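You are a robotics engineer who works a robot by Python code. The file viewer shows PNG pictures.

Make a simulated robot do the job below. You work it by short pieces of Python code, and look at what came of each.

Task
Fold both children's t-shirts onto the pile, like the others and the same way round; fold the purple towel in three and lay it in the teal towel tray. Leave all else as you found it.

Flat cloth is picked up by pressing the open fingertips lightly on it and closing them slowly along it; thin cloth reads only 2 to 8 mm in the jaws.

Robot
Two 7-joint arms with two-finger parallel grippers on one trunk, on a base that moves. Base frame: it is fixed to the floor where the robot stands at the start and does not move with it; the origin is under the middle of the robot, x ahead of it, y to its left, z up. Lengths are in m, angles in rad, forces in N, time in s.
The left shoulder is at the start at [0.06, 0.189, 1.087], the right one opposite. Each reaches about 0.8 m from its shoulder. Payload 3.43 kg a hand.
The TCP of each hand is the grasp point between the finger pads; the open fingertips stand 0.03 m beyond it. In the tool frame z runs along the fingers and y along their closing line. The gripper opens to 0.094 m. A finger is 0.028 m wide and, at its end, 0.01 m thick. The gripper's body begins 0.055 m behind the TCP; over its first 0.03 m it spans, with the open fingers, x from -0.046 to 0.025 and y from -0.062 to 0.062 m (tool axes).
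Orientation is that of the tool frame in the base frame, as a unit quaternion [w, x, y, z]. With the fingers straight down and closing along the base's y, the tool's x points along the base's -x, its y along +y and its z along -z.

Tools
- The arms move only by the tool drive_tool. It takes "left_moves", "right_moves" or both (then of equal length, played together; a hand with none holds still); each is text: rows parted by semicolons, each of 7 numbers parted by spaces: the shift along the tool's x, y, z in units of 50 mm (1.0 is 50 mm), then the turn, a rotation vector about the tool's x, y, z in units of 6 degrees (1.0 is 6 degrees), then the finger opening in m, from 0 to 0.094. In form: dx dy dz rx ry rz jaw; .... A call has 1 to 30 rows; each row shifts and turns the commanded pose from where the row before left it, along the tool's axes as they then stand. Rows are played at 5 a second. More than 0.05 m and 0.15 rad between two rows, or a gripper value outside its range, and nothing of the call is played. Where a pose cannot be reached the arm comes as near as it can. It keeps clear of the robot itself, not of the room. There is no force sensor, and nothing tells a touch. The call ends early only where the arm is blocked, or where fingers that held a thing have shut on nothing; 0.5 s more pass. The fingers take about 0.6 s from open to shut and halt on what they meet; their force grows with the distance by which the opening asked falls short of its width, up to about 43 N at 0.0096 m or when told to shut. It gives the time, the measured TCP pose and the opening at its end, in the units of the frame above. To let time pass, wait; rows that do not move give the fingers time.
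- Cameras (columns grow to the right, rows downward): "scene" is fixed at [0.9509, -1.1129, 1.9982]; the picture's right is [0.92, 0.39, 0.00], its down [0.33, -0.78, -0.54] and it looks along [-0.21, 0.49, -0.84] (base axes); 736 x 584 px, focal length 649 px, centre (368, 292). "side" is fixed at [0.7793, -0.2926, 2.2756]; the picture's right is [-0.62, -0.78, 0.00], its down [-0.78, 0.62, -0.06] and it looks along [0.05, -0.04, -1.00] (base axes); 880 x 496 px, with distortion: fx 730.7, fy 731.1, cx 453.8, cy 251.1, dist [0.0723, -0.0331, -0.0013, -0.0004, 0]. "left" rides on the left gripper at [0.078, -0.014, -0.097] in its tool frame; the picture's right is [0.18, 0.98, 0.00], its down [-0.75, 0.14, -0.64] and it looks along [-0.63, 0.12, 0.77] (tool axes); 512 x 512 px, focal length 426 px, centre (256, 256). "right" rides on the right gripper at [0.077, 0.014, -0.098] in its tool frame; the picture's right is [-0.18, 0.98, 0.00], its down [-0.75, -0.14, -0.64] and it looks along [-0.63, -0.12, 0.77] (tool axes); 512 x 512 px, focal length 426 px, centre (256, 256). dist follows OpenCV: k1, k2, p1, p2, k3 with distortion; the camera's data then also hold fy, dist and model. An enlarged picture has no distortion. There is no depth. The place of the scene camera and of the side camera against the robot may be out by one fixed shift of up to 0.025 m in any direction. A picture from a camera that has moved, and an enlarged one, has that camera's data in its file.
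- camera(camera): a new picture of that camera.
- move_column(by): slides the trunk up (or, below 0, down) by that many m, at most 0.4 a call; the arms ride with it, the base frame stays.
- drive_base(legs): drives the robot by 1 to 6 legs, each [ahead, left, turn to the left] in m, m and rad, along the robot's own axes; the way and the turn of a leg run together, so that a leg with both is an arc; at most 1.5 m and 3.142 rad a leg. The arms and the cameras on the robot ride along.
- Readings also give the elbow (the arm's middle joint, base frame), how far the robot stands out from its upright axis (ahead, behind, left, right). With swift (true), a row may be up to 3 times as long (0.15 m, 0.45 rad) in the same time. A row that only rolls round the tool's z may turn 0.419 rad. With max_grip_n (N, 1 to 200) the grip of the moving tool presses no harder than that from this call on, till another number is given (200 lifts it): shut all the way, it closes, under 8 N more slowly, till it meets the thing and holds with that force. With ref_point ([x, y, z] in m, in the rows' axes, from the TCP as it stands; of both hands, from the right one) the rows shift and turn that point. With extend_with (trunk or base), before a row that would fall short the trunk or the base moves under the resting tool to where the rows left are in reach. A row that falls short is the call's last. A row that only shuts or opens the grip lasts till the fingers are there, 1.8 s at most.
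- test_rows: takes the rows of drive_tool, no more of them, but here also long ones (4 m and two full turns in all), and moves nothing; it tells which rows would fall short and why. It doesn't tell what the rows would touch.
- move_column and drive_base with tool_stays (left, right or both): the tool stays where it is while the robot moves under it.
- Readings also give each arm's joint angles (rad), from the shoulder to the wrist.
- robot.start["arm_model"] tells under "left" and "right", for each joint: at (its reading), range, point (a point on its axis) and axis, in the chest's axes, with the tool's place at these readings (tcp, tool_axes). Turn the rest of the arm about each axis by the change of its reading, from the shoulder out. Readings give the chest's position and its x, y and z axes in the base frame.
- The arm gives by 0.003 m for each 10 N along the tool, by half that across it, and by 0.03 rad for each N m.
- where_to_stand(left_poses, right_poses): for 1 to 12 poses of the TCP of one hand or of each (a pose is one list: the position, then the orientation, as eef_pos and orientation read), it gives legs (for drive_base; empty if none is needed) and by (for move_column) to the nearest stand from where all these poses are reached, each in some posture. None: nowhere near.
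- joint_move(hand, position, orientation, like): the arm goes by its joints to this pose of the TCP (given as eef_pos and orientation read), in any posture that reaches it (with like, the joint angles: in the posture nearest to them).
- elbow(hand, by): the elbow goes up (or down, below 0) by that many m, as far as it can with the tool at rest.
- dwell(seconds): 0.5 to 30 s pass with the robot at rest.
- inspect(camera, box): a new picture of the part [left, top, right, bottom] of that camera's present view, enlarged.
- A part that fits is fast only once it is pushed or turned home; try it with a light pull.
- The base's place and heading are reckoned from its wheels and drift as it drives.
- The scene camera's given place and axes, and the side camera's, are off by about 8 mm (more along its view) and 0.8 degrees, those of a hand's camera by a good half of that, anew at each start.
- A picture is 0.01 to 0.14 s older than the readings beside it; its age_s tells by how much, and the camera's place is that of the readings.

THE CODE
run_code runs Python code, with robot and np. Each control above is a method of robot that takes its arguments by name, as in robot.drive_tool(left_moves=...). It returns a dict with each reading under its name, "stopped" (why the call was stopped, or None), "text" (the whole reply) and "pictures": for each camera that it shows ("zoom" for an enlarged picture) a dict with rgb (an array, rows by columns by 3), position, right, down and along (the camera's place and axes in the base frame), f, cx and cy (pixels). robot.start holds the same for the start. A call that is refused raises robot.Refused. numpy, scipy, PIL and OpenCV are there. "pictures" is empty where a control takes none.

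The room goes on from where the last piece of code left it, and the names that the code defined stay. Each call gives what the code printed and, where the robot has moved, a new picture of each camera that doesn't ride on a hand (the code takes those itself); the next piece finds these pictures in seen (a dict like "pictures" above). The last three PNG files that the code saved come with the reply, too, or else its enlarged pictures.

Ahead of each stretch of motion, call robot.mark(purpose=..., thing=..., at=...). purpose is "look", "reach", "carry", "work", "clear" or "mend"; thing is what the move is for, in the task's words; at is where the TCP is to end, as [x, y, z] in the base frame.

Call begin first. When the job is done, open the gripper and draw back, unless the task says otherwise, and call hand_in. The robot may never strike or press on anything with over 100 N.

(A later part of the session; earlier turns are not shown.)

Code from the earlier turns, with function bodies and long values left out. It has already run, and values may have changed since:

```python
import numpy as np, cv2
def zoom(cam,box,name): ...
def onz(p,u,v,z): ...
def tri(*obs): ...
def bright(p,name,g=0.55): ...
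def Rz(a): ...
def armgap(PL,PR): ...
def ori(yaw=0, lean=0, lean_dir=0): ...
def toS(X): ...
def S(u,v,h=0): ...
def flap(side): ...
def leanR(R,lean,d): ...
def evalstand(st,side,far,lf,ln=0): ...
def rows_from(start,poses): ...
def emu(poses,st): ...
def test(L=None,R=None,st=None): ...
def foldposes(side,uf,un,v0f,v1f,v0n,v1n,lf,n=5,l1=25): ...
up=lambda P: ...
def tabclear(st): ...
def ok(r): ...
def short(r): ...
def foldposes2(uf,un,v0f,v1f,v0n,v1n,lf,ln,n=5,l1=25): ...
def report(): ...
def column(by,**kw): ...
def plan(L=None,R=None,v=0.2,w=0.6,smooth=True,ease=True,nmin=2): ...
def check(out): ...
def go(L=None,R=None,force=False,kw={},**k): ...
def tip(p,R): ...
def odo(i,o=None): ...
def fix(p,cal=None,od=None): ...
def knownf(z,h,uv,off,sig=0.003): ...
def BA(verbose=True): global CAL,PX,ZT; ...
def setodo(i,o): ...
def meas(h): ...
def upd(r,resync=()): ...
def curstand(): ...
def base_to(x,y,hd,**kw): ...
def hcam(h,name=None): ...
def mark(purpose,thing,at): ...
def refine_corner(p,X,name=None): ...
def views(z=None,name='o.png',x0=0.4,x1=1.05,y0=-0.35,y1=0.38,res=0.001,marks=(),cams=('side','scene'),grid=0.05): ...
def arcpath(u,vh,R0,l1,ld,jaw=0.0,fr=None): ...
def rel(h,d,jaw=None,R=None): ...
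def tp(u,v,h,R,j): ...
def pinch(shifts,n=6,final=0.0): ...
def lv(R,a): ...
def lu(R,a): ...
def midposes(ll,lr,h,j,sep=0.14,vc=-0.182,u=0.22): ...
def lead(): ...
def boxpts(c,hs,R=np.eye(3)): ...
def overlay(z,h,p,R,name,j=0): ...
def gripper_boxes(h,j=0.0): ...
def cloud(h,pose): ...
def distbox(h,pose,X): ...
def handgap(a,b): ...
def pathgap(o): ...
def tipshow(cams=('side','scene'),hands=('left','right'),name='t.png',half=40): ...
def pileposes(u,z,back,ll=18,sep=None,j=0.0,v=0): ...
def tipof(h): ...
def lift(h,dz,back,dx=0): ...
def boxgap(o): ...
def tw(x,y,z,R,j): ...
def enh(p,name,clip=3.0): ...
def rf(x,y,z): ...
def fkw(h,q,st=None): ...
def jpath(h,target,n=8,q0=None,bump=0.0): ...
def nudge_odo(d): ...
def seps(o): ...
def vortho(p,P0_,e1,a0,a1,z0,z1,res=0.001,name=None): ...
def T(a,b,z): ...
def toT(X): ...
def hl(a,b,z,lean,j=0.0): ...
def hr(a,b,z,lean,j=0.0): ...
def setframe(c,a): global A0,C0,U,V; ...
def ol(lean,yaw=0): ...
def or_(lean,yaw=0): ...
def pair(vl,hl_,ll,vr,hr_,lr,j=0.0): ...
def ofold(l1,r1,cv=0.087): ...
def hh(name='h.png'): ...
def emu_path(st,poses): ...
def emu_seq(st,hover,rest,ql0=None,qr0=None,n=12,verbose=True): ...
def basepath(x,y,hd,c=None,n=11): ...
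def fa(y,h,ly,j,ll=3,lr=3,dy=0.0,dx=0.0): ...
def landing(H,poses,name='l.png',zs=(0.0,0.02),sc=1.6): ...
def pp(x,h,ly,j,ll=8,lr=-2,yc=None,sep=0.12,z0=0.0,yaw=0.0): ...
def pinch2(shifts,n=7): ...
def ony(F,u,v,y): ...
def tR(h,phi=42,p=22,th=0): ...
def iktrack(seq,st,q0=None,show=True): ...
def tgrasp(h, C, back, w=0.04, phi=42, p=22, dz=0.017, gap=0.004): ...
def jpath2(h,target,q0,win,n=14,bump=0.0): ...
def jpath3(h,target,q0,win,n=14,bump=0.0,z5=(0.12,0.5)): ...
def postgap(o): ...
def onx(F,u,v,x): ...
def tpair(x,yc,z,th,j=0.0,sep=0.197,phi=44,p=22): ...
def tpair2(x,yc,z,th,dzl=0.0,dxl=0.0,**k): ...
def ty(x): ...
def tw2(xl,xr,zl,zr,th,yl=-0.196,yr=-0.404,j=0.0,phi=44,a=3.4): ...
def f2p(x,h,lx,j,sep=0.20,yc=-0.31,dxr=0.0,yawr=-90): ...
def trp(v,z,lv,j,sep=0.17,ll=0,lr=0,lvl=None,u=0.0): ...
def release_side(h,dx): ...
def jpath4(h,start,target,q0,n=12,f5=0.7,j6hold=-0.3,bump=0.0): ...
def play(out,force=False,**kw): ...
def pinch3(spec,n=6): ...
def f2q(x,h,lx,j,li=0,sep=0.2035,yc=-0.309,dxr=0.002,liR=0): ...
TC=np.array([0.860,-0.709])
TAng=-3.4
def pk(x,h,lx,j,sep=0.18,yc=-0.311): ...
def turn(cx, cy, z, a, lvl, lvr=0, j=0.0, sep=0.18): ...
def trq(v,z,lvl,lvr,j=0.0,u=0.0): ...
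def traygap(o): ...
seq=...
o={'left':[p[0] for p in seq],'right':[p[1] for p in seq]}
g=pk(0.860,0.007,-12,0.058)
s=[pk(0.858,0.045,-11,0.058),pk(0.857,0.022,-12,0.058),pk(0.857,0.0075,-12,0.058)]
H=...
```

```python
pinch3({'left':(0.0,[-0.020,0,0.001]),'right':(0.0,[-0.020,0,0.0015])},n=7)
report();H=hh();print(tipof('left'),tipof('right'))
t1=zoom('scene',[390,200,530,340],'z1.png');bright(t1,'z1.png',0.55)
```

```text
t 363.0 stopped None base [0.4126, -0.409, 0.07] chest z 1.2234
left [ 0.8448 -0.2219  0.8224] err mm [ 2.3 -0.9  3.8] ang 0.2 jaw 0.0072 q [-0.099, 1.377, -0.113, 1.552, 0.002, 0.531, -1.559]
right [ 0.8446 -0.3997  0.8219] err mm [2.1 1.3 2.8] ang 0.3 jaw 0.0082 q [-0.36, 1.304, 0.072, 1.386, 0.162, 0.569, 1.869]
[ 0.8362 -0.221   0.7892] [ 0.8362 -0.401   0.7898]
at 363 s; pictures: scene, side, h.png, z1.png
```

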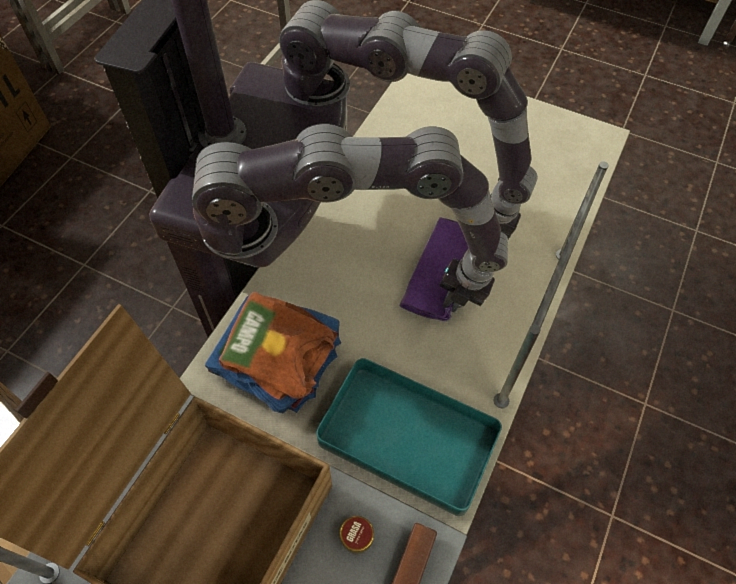

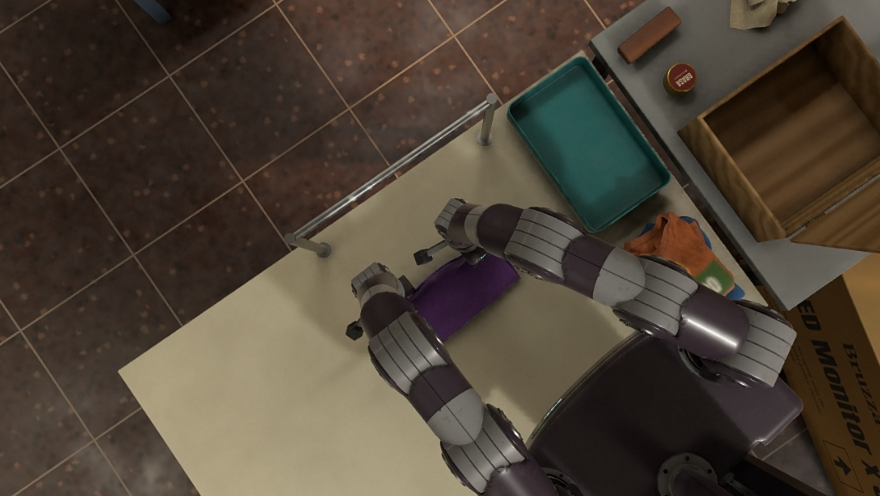

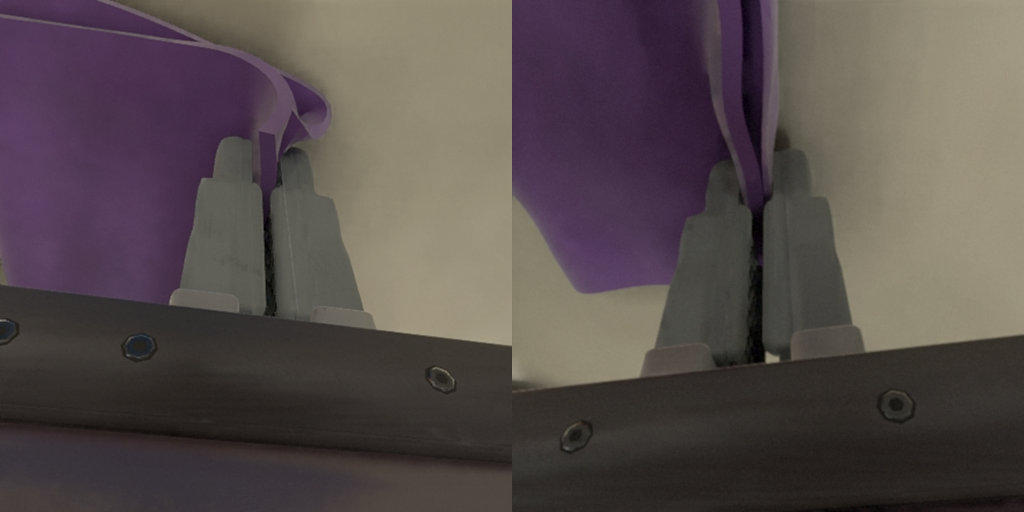

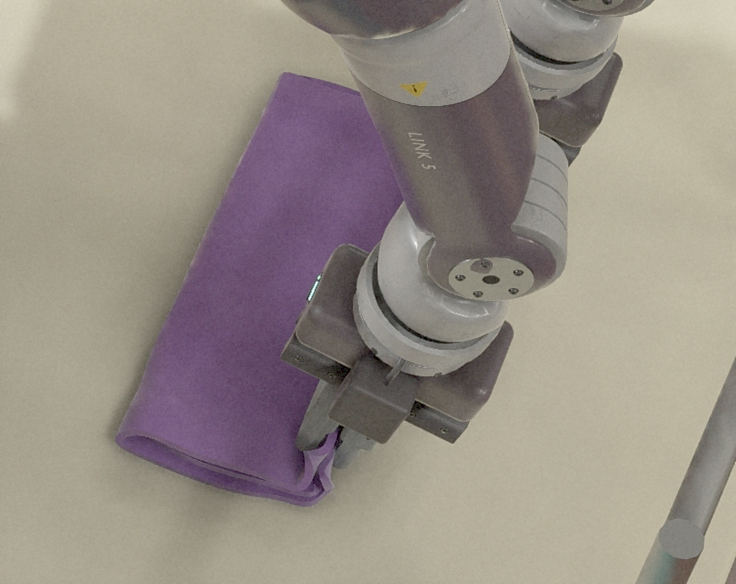

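```python
mark('carry','purple towel into the teal tray',trq(0.028,0.825,28,5)[1][0])
s=[pk(0.835,0.03,-11,0.0),pk(0.824,0.065,-7,0.0)]
if go([p[0] for p in s],[p[1] for p in s],v=0.07):
    report();H=hh()
    t1=zoom('scene',[380,190,530,340],'z1.png');bright(t1,'z1.png',0.55)
```

```text
t 364.7 stopped None base [0.4126, -0.409, 0.07] chest z 1.2232
left [ 0.8275 -0.2218  0.8758] err mm [-0.2 -0.8  0.3] ang 0.3 jaw 0.007 q [-0.101, 1.145, -0.066, 1.806, 0.003, 0.38, -1.564]
right [ 0.8277 -0.4004  0.8762] err mm [0.  0.6 0.7] ang 0.4 jaw 0.0082 q [-0.389, 1.066, 0.126, 1.627, 0.14, 0.436, 1.918]
at 365 s; pictures: scene, side, h.png, z1.png
```

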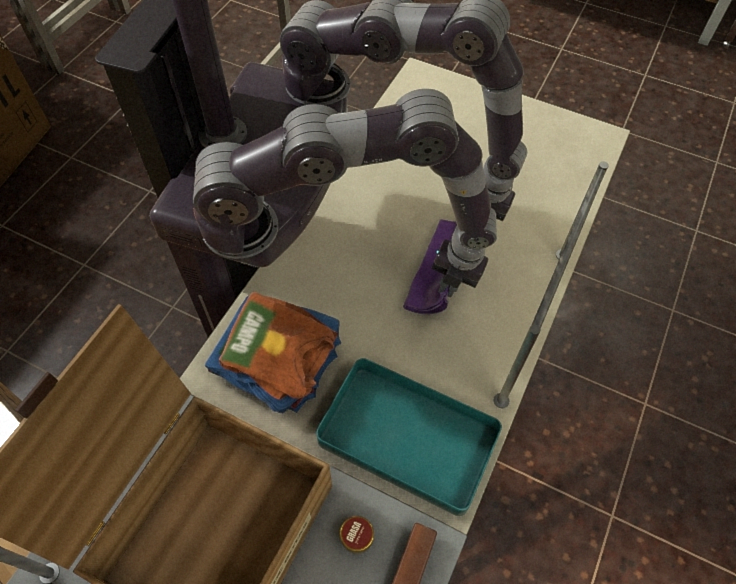

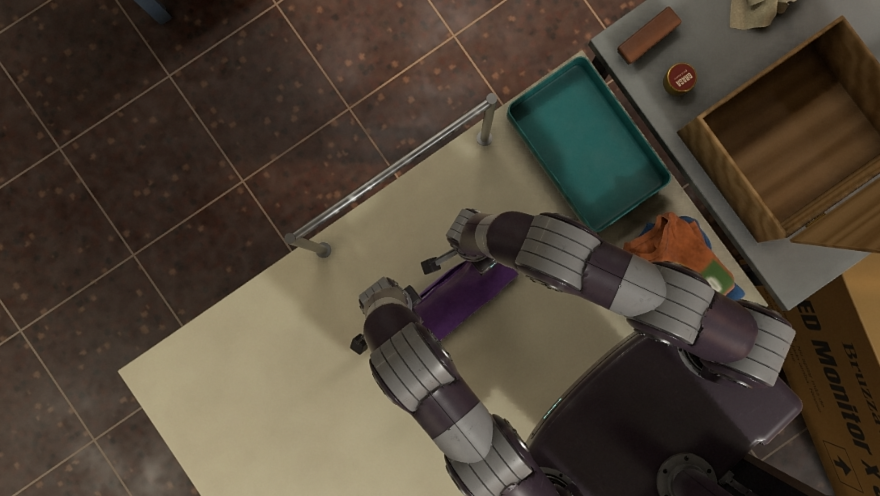

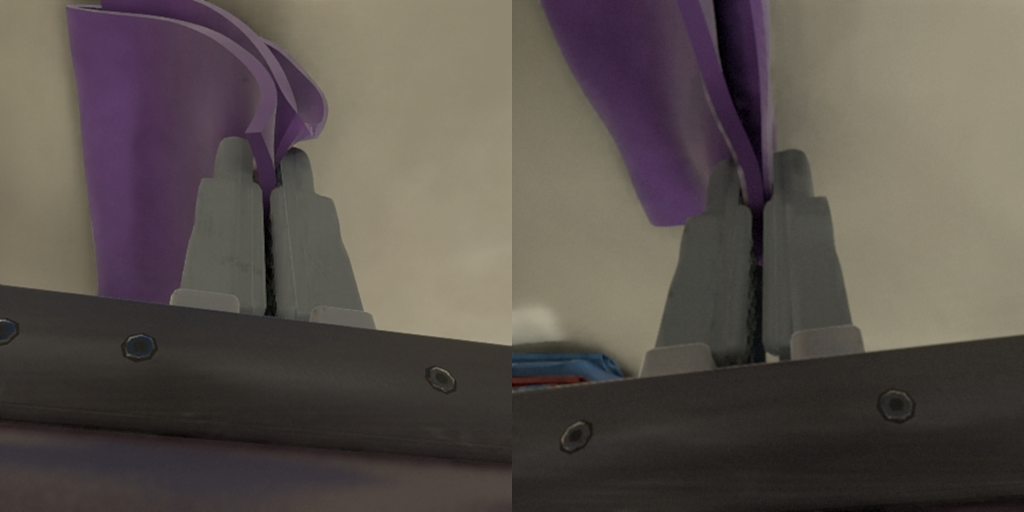

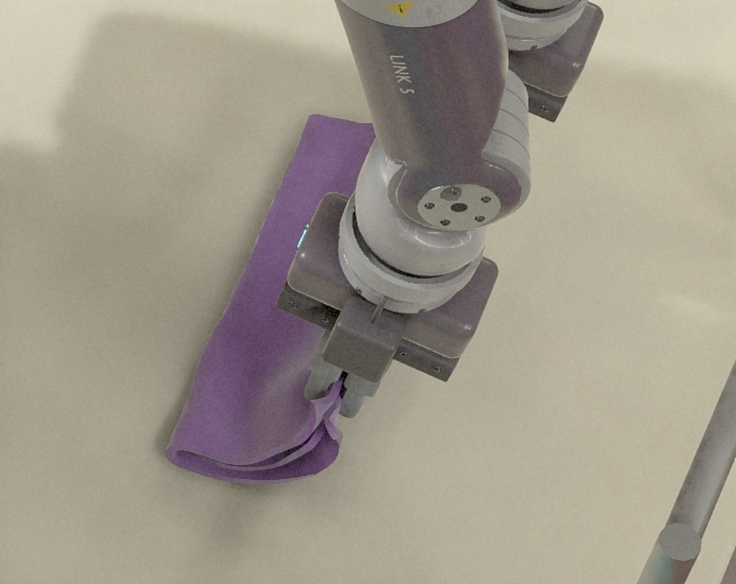

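```python
s=[turn(0.805,-0.325,0.915,3,2,0),turn(0.80,-0.39,0.955,18,7,1),turn(0.805,-0.49,0.965,42,14,3),turn(0.828,-0.60,0.965,68,22,4),trq(0.0,0.955,27,5),trq(-0.022,0.94,28,5)]
o=plan([p[0] for p in s],[p[1] for p in s],v=[0.11,0.14,0.16,0.16,0.13,0.07],w=0.6)
print(len(o['left']),short(check(o)),'hands',pathgap(o),'post',postgap(o),'box',boxgap(o),'tray',traygap(o))
if min(postgap(o).values())>0.03 and boxgap(o)>0.03 and pathgap(o)>0.015 and play(o):
    report();H=hh()
    t1=zoom('scene',[290,300,530,530],'z1.png');bright(t1,'z1.png',0.55)
    t2=zoom('side',[480,40,720,260],'z2.png');bright(t2,'z2.png',0.55)
```

```text
23 OK hands 0.025 post {'left': 0.135, 'right': 0.041} box 0.08 tray 0.115
t 370.4 stopped None base [0.4126, -0.409, 0.07] chest z 1.2321
left [ 0.7701 -0.7115  0.9665] err mm [0.4 0.1 0. ] ang 0.5 jaw 0.0067 q [-0.97, 1.241, -0.152, 1.314, 0.742, 0.482, 0.201]
right [ 0.9487 -0.7339  0.9702] err mm [ 0.  -0.3  0.3] ang 0.1 jaw 0.0079 q [0.339, 1.011, 0.026, 1.438, -0.147, 0.651, -0.077]
at 371 s; pictures: scene, side, h.png, z1.png, z2.png
```

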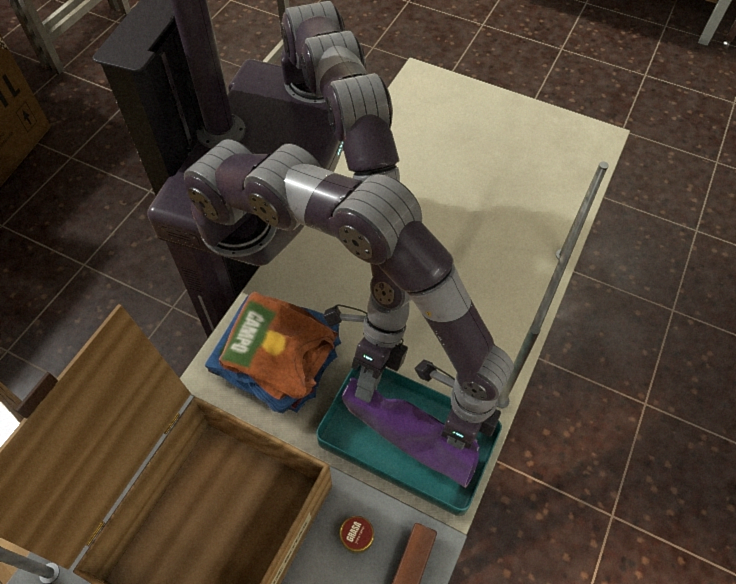

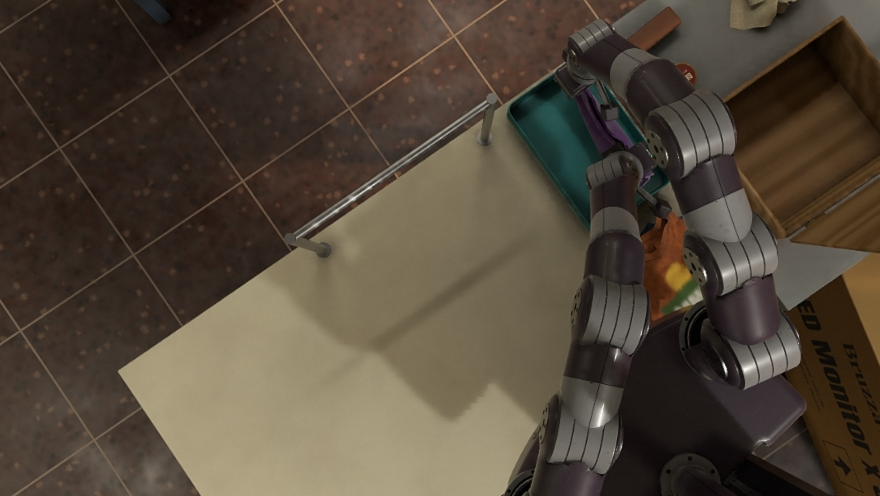

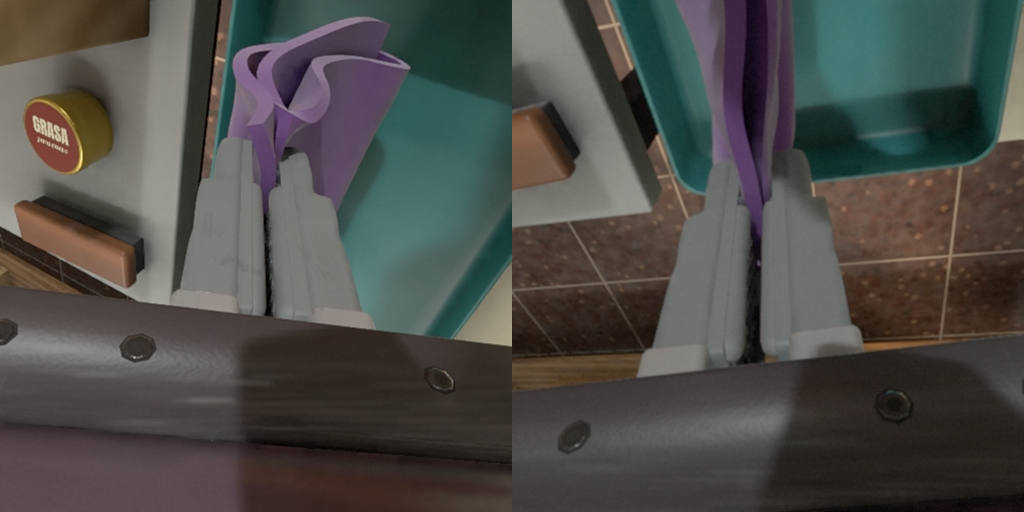

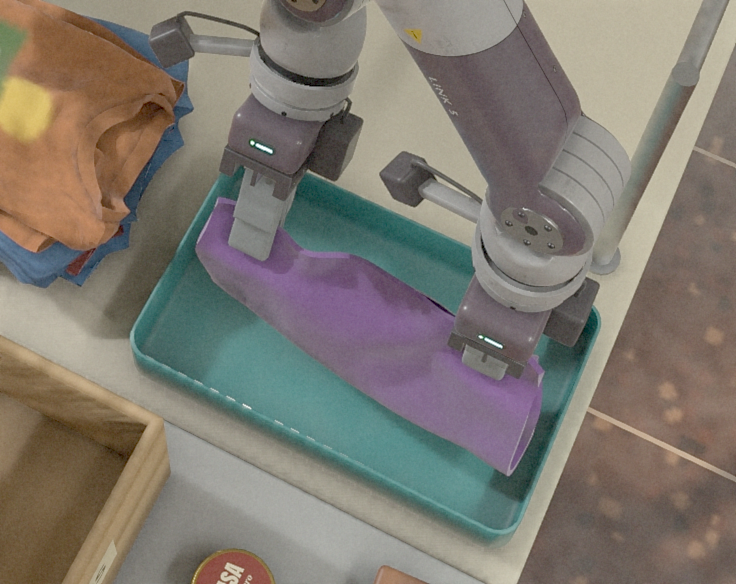

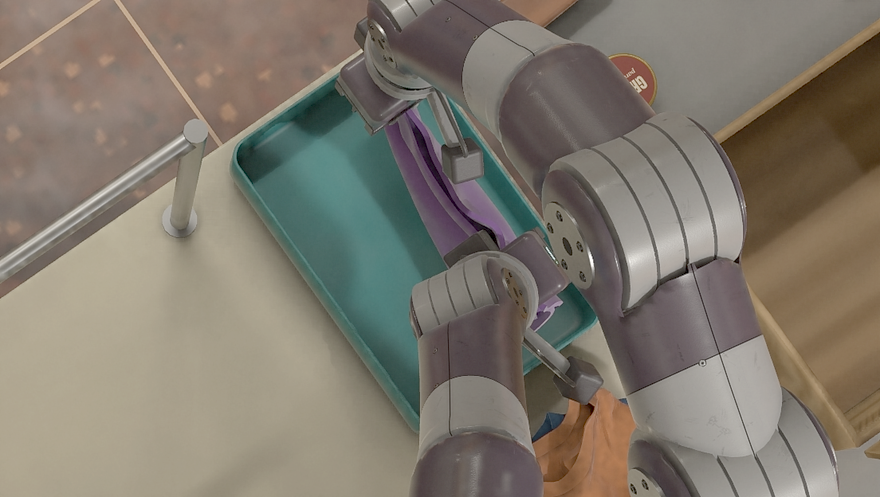

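```python
Fl,Fr,F1,F2=fix(H['left']),fix(H['right']),fix(t1),fix(t2)
for x in(0.725,0.735,0.745):print('C2 near end',np.round(onx(Fl,409,67,x),3),'F1 corner',np.round(onx(Fl,388,22,x),3),'bulge',np.round(onx(Fl,236,55,x),3))
for x in(0.98,0.99,1.0):print('C2 far end',np.round(onx(F1,510,472,x),3),'top',np.round(onx(F1,541,372,x),3))
print(tipof('left'),tipof('right'))
a=robot.inspect(camera='left',box=[190,0,450,260])['pictures']['zoom'];bright(a,'z3.png',0.6)
ts=tipshow(cams=('scene',))
```

```text
C2 near end [ 0.725 -0.689  0.916] F1 corner [ 0.725 -0.714  0.838] bulge [ 0.725 -0.729  0.953]
C2 near end [ 0.735 -0.695  0.867] F1 corner [ 0.735 -0.729  0.76 ] bulge [ 0.735 -0.749  0.915]
C2 near end [ 0.745 -0.702  0.817] F1 corner [ 0.745 -0.744  0.683] bulge [ 0.745 -0.769  0.878]
C2 far end [ 0.98  -0.871  1.162] top [ 0.98  -0.792  1.1  ]
C2 far end [ 0.99  -0.773  0.849] top [ 0.99  -0.664  0.765]
C2 far end [ 1.    -0.674  0.536] top [ 1.    -0.536  0.429]
[ 0.7689 -0.7256  0.94  ] [ 0.9485 -0.7363  0.94  ]
{('left', 'scene'): np.float64(0.239), ('right', 'scene'): np.float64(0.233)} mm/px
at 371 s; pictures: z3.png, t.png
```

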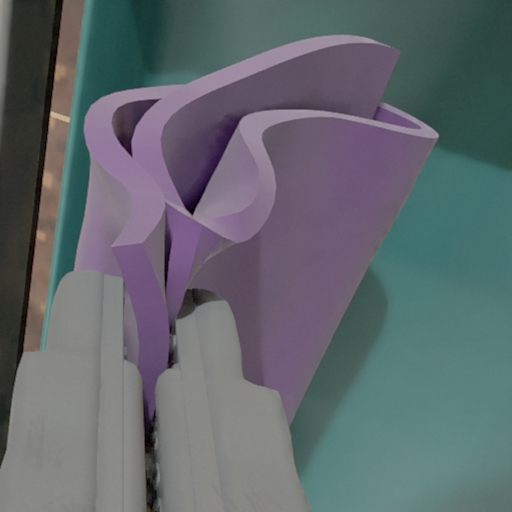

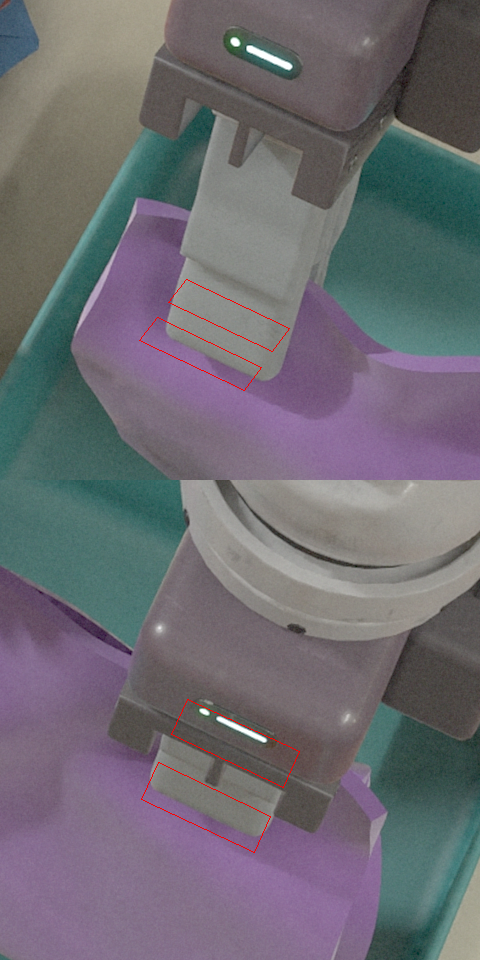

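```python
def trq(v,z,lvl,lvr,j=0.0,u=0.0,sep=0.18):
    p=TC+v*np.array([-np.sin(np.radians(TAng)),np.cos(np.radians(TAng))])+u*np.array([np.cos(np.radians(TAng)),np.sin(np.radians(TAng))])
    return turn(p[0],p[1],z,90+TAng,lvl,lvr,j,sep)
for ll_,lr_ in((50,15),(50,25),(55,30),(60,25)):
    s=[trq(-0.015,0.925,ll_,lr_,sep=0.187,u=-0.004),trq(-0.01,0.87,ll_,lr_,sep=0.187,u=-0.004),trq(0.028,0.828,ll_,lr_,sep=0.187,u=-0.004),trq(0.03,0.835,ll_-5,lr_-5,0.04,sep=0.187,u=-0.004)]
    o=plan([p[0] for p in s],[p[1] for p in s],v=0.08,w=0.4)
    print(ll_,lr_,short(check(o)),'hands',pathgap(o),'post',postgap(o),'box',boxgap(o),'tray',traygap(o),'cam z',round(min(cloud('left',p)[cloud('left',p)[:,0]<0.70][:,2].min() for p in o['left']),3))
```

```text
50 15 OK hands 0.033 post {'left': 0.348, 'right': 0.014} box 0.083 tray 0.014 cam z 0.899
50 25 OK hands 0.032 post {'left': 0.348, 'right': -0.0} box 0.084 tray 0.014 cam z 0.899
55 30 OK hands 0.032 post {'left': 0.338, 'right': -0.0} box 0.084 tray 0.009 cam z 0.892
60 25 OK hands 0.032 post {'left': 0.33, 'right': -0.0} box 0.083 tray 0.006 cam z 0.883
at 371 s; pictures: scene, side
```

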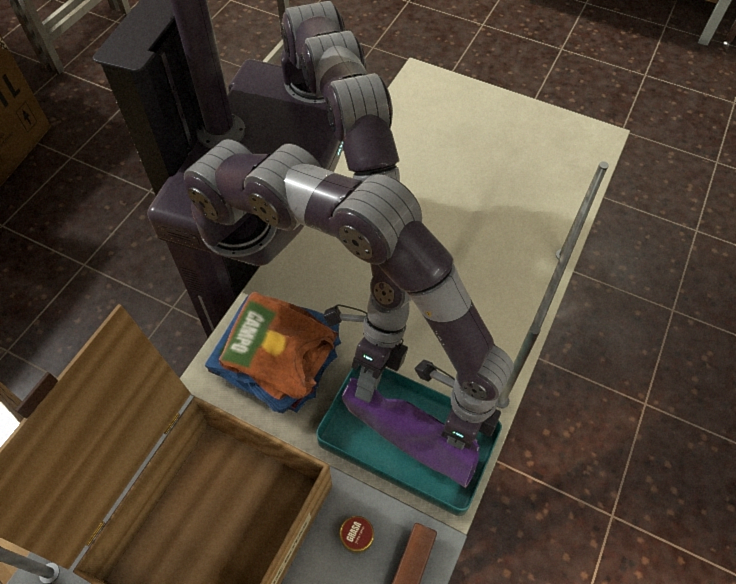

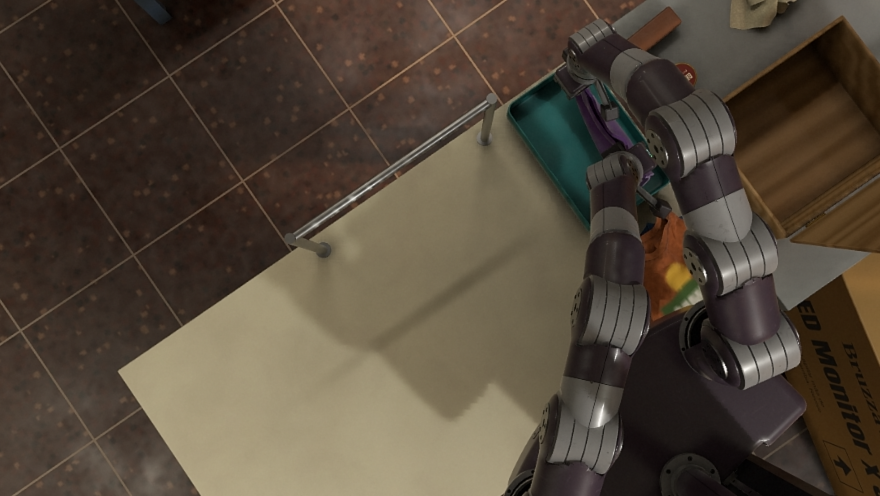

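```python
def tr2(vl,vr,zl,zr,lvl,lvr,j=0.0,ul=-0.0965,ur=0.0895):
    e1=np.array([np.cos(np.radians(TAng)),np.sin(np.radians(TAng))]);e2=np.array([-e1[1],e1[0]]);out=[]
    for u,v,z,l in((ul,vl,zl,lvl),(ur,vr,zr,lvr)):
        p=TC+u*e1+v*e2;out.append(tw(p[0],p[1],z,leanR(ori(TAng),l,TAng-90),j))
    return out
s=[tr2(-0.024,-0.016,0.912,0.912,54,7)]
o=plan([p[0] for p in s],[p[1] for p in s],v=0.06,w=0.4)
print(short(check(o)),'hands',pathgap(o),'post',postgap(o),'tray',traygap(o))
if play(o):
    report();H=hh()
    t1=zoom('scene',[290,300,530,530],'z1.png');bright(t1,'z1.png',0.55)
    a=robot.inspect(camera='left',box=[160,0,480,320])['pictures']['zoom'];bright(a,'z3.png',0.6)
```

```text
OK hands 0.033 post {'left': 0.384, 'right': 0.093} tray 0.082
t 372.6 stopped None base [0.4126, -0.409, 0.07] chest z 1.2422
left [ 0.7643 -0.7026  0.9297] err mm [0.7 0.4 0.1] ang 0.7 jaw 0.0065 q [-0.866, 1.312, 0.016, 1.41, 1.99, 0.714, -1.119]
right [ 0.9484 -0.727   0.9417] err mm [-0.2 -0.4 -0.1] ang 0.4 jaw 0.0079 q [0.314, 1.086, 0.054, 1.403, -0.209, 0.586, 0.007]
at 373 s; pictures: scene, side, h.png, z1.png, z3.png
```

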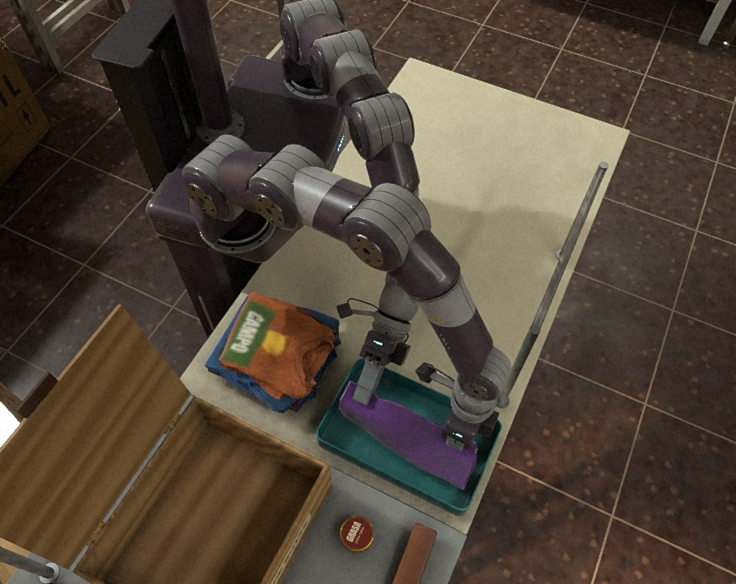

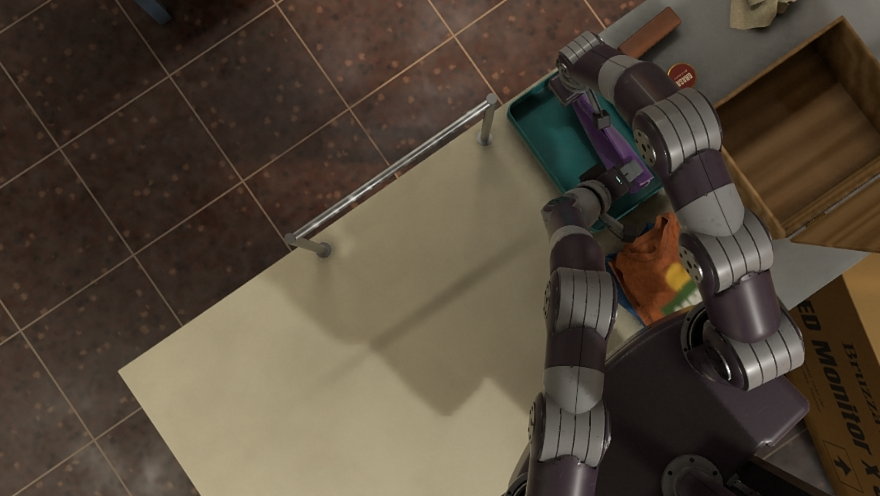

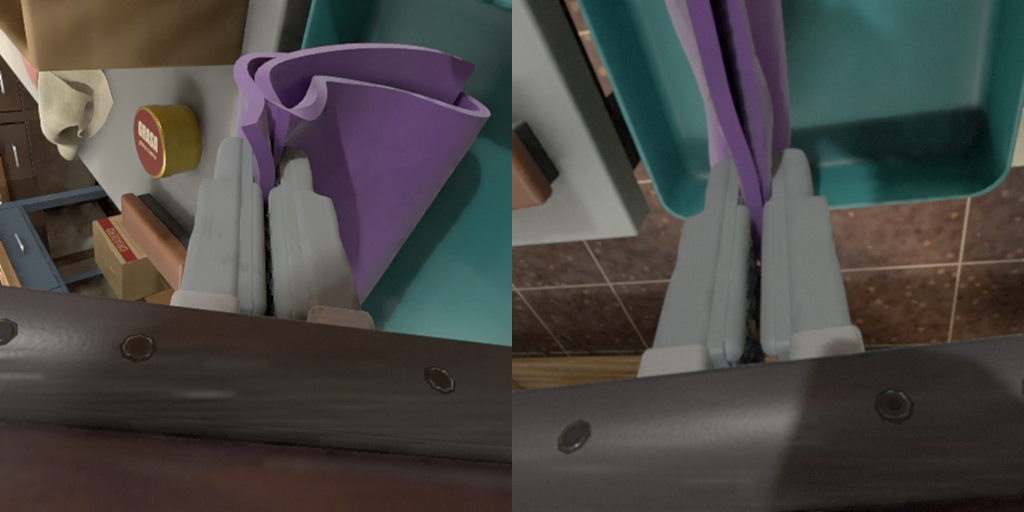

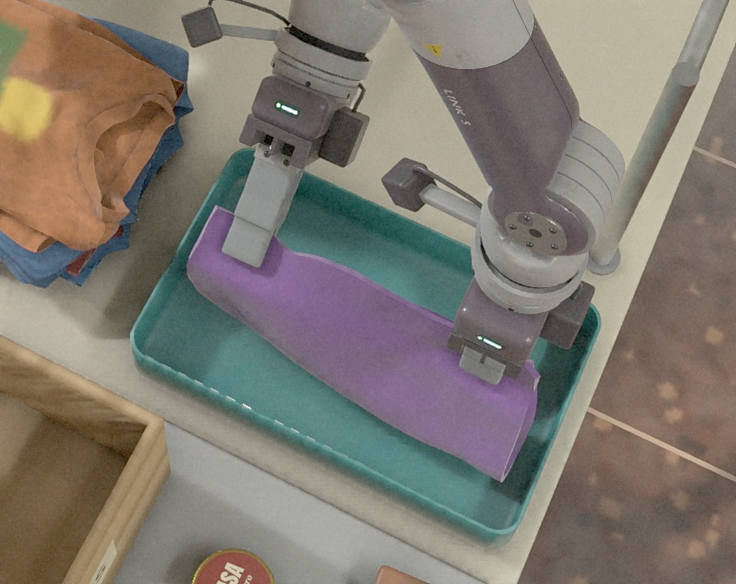

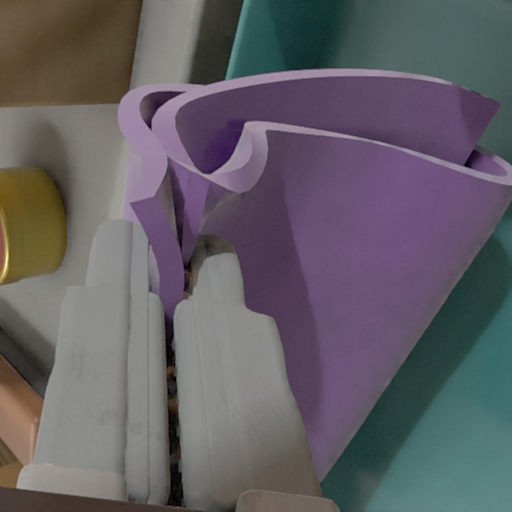

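```python
Fl,Fr,F1=fix(H['left']),fix(H['right']),fix(t1)
for x in(0.722,0.727,0.732,0.737):print('C2 near end',np.round(onx(Fl,489,113,x),3),'F1 corner',np.round(onx(Fl,473,65,x-0.01),3),'bulge',np.round(onx(Fl,236,66,x-0.003),3),'M kink',np.round(onx(Fl,318,78,x-0.003),3))
print('bulge',tri((Fl,236,66),(F1,188,268)),'hem corner',tri((Fl,243,126),(F1,217,207)))
for x in(0.985,0.988):print('C2 far end',np.round(onx(F1,503,478,x),3))
for uv,x in(((420,215),0.78),((365,297),0.86)):
    for xx in(x-0.02,x,x+0.02):print('C2',np.round(onx(Fl,*uv,xx),3))
print(tipof('left'),tipof('right'))
t2=zoom('side',[560,90,700,230],'z2.png');bright(t2,'z2.png',0.55)
```

```text
C2 near end [ 0.722 -0.677  0.874] F1 corner [ 0.712 -0.686  0.876] bulge [ 0.719 -0.714  0.933] M kink [ 0.719 -0.703  0.916]
C2 near end [ 0.727 -0.685  0.853] F1 corner [ 0.717 -0.7    0.846] bulge [ 0.724 -0.73   0.921] M kink [ 0.724 -0.717  0.9  ]
C2 near end [ 0.732 -0.694  0.833] F1 corner [ 0.722 -0.715  0.816] bulge [ 0.729 -0.747  0.909] M kink [ 0.729 -0.731  0.885]
C2 near end [ 0.737 -0.702  0.812] F1 corner [ 0.727 -0.73   0.786] bulge [ 0.734 -0.763  0.897] M kink [ 0.734 -0.745  0.87 ]
bulge (array([ 0.7315, -0.7461,  0.9082]), [0.0025232806216039104, 0.0025232806216041333]) hem corner (array([ 0.735 , -0.7063,  0.9329]), [0.003881557092486767, 0.0038815570924867213])
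C2 far end [ 0.985 -0.798  0.913]
C2 far end [ 0.988 -0.766  0.811]
C2 [ 0.76  -0.684  0.871]
C2 [ 0.78  -0.701  0.834]
C2 [ 0.8   -0.718  0.797]
C2 [ 0.84  -0.712  0.831]
C2 [ 0.86  -0.723  0.808]
C2 [ 0.88  -0.735  0.786]
[ 0.7622 -0.7272  0.912 ] [ 0.9484 -0.7303  0.912 ]
at 373 s; pictures: z2.png
```

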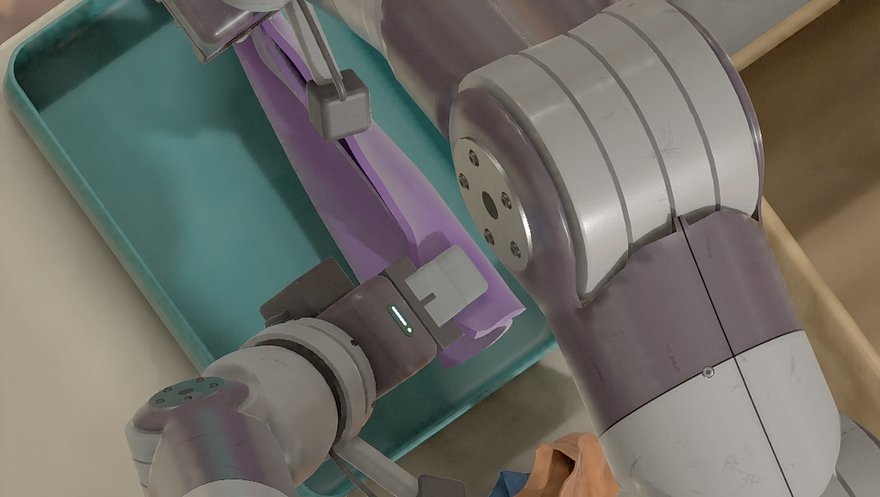

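```python
s=[tr2(-0.020,-0.022,0.902,0.885,50,7,ul=-0.095),tr2(-0.012,-0.005,0.893,0.862,46,8,ul=-0.094),tr2(-0.004,0.012,0.886,0.838,42,8,ul=-0.092,ur=0.088)]
o=plan([p[0] for p in s],[p[1] for p in s],v=0.05,w=0.3)
print(short(check(o)),'hands',pathgap(o),'post',postgap(o),'tray',traygap(o))
if play(o):
    report();H=hh()
    t1=zoom('scene',[290,300,530,530],'z1.png');bright(t1,'z1.png',0.55)
    t2=zoom('side',[500,50,700,240],'z2.png');bright(t2,'z2.png',0.55)
```

```text
OK hands 0.031 post {'left': 0.385, 'right': 0.061} tray 0.049
t 375.5 stopped None base [0.4126, -0.409, 0.07] chest z 1.2422
left [ 0.7702 -0.6874  0.9074] err mm [ 1.1  0.1 -0.9] ang 0.4 jaw 0.0065 q [-0.876, 1.335, -0.033, 1.381, 1.723, 0.529, -0.862]
right [ 0.9486 -0.6975  0.8679] err mm [-0.2  0.5  0.2] ang 0.3 jaw 0.0079 q [0.246, 1.25, 0.098, 1.292, -0.29, 0.499, 0.154]
at 376 s; pictures: scene, side, h.png, z1.png, z2.png
```

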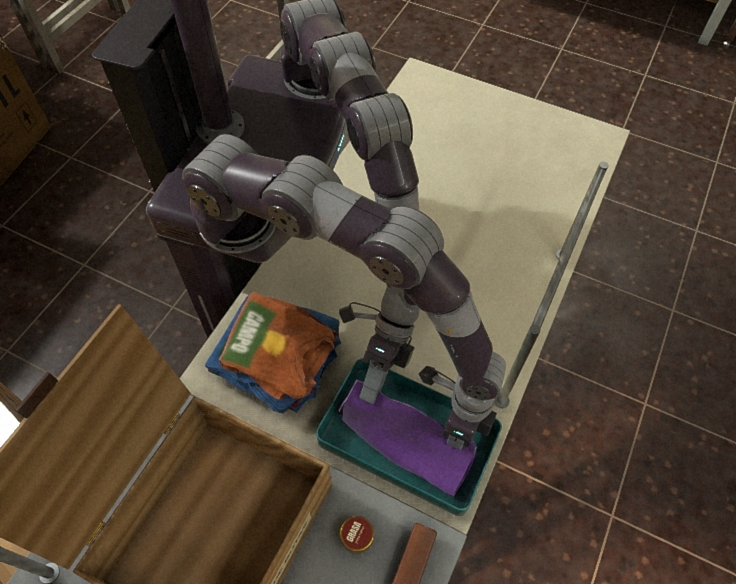

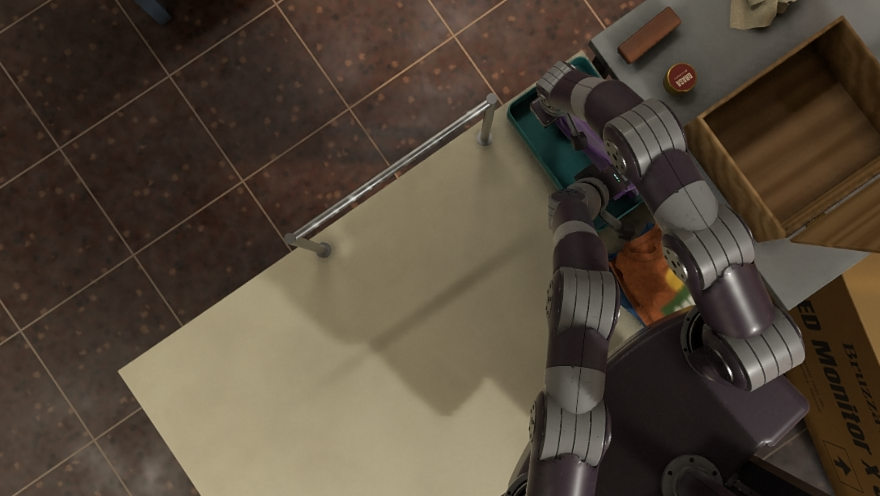

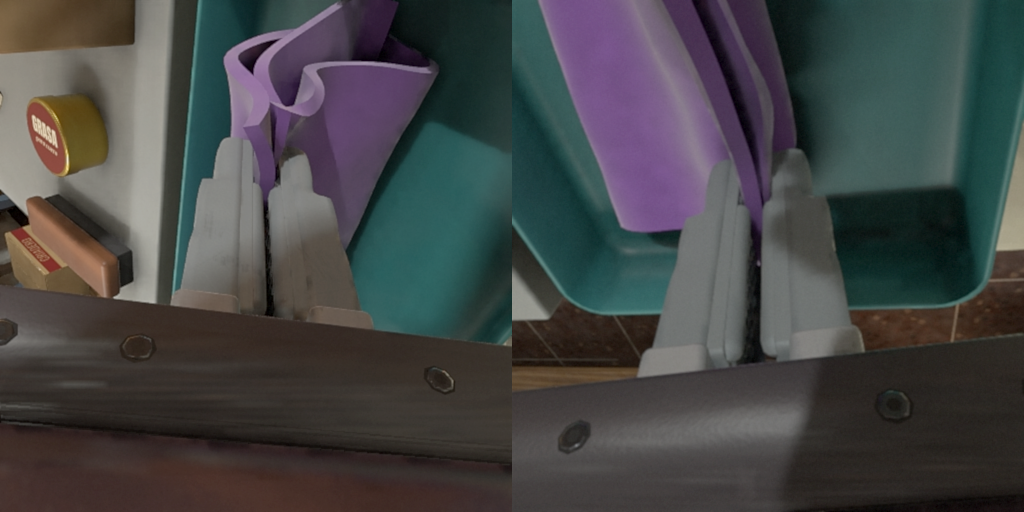

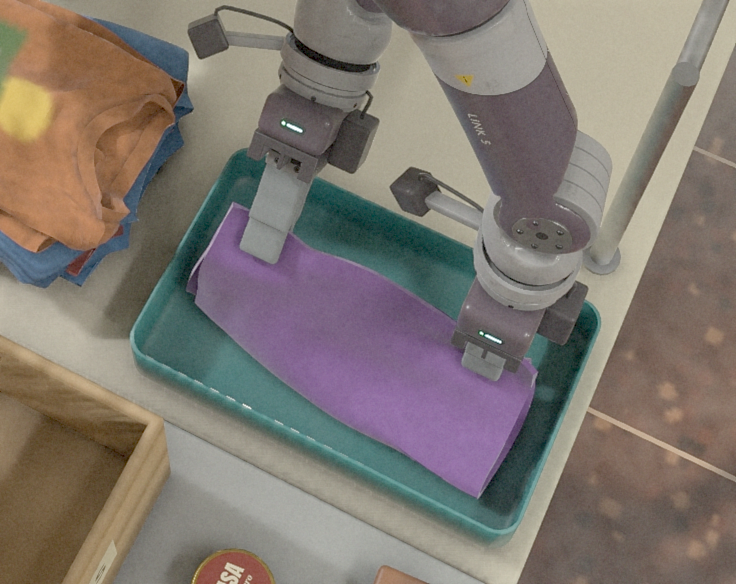

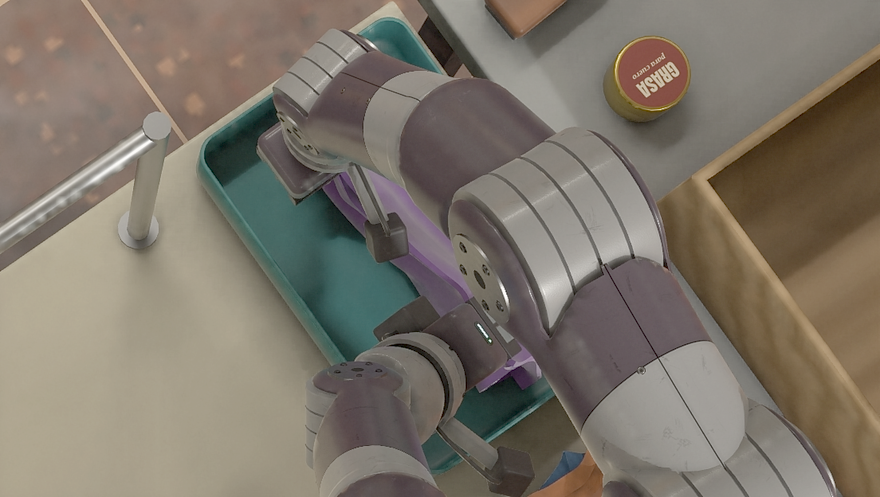

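```python
Fl,Fr,F1=fix(H['left']),fix(H['right']),fix(t1)
for z in(0.787,0.795,0.805,0.82):print('C2 near end',np.round(onz(Fl,437,68,z),3),'F1 corner',np.round(onz(Fl,396,2,z),3),'C2 mid',np.round(onz(Fl,385,165,z),3),np.round(onz(Fl,347,245,z),3))
print('far end',tri((Fr,622-512,228),(F1,478,497)))
print(tipof('left'),tipof('right'))
a=robot.inspect(camera='left',box=[190,0,470,280])['pictures']['zoom'];bright(a,'z3.png',0.5)
t4=zoom('scene',[320,370,400,440],'z1.png');bright(t4,'z1.png',0.5)
```

```text
C2 near end [ 0.734 -0.693  0.787] F1 corner [ 0.714 -0.72   0.787] C2 mid [ 0.783 -0.7    0.787] [ 0.838 -0.705  0.787]
C2 near end [ 0.733 -0.69   0.795] F1 corner [ 0.714 -0.716  0.795] C2 mid [ 0.78  -0.697  0.795] [ 0.832 -0.702  0.795]
C2 near end [ 0.731 -0.687  0.805] F1 corner [ 0.713 -0.712  0.805] C2 mid [ 0.776 -0.693  0.805] [ 0.825 -0.698  0.805]
C2 near end [ 0.728 -0.682  0.82 ] F1 corner [ 0.712 -0.705  0.82 ] C2 mid [ 0.769 -0.688  0.82 ] [ 0.815 -0.692  0.82 ]
far end (array([ 0.9752, -0.7863,  0.8087]), [0.0009739895548509787, 0.0009739895548509167])
[ 0.7679 -0.7075  0.886 ] [ 0.9486 -0.7022  0.838 ]
at 376 s; pictures: z3.png, z1.png
```

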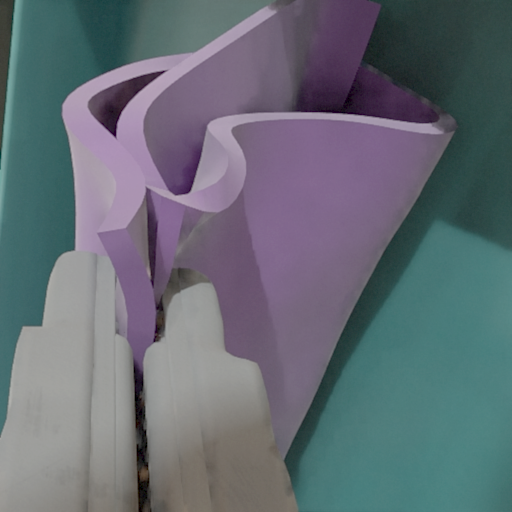

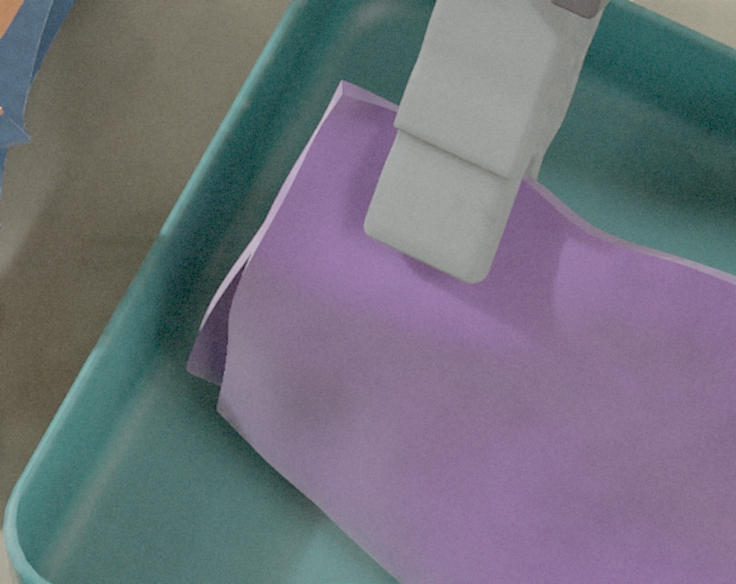

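```python
s=[tr2(0.025,0.02,0.882,0.829,42,8,ul=-0.09,ur=0.087),tr2(0.052,0.028,0.866,0.822,42,8,ul=-0.091,ur=0.087)]
o=plan([p[0] for p in s],[p[1] for p in s],v=0.05,w=0.3)
print(short(check(o)),'hands',pathgap(o),'post',postgap(o),'tray',traygap(o),'cam z',round(min(cloud('left',p)[cloud('left',p)[:,0]<0.70][:,2].min() for p in o['left']),3))
if play(o):
    report();H=hh()
    t1=zoom('scene',[290,300,530,530],'z1.png');bright(t1,'z1.png',0.55)
    a=robot.inspect(camera='left',box=[130,0,450,320])['pictures']['zoom'];bright(a,'z3.png',0.5)
```

```text
OK hands 0.031 post {'left': 0.343, 'right': 0.046} tray 0.039 cam z 0.949
t 377.6 stopped None base [0.4126, -0.409, 0.07] chest z 1.2422
left [ 0.7738 -0.6319  0.8882] err mm [ 0.4 -0.3 -0.1] ang 0.3 jaw 0.0065 q [-0.78, 1.288, 0.065, 1.471, 1.838, 0.597, -1.107]
right [ 0.9488 -0.6819  0.8527] err mm [0.  0.1 1. ] ang 0.3 jaw 0.0079 q [0.213, 1.286, 0.106, 1.265, -0.295, 0.485, 0.194]
at 378 s; pictures: scene, side, h.png, z1.png, z3.png
```

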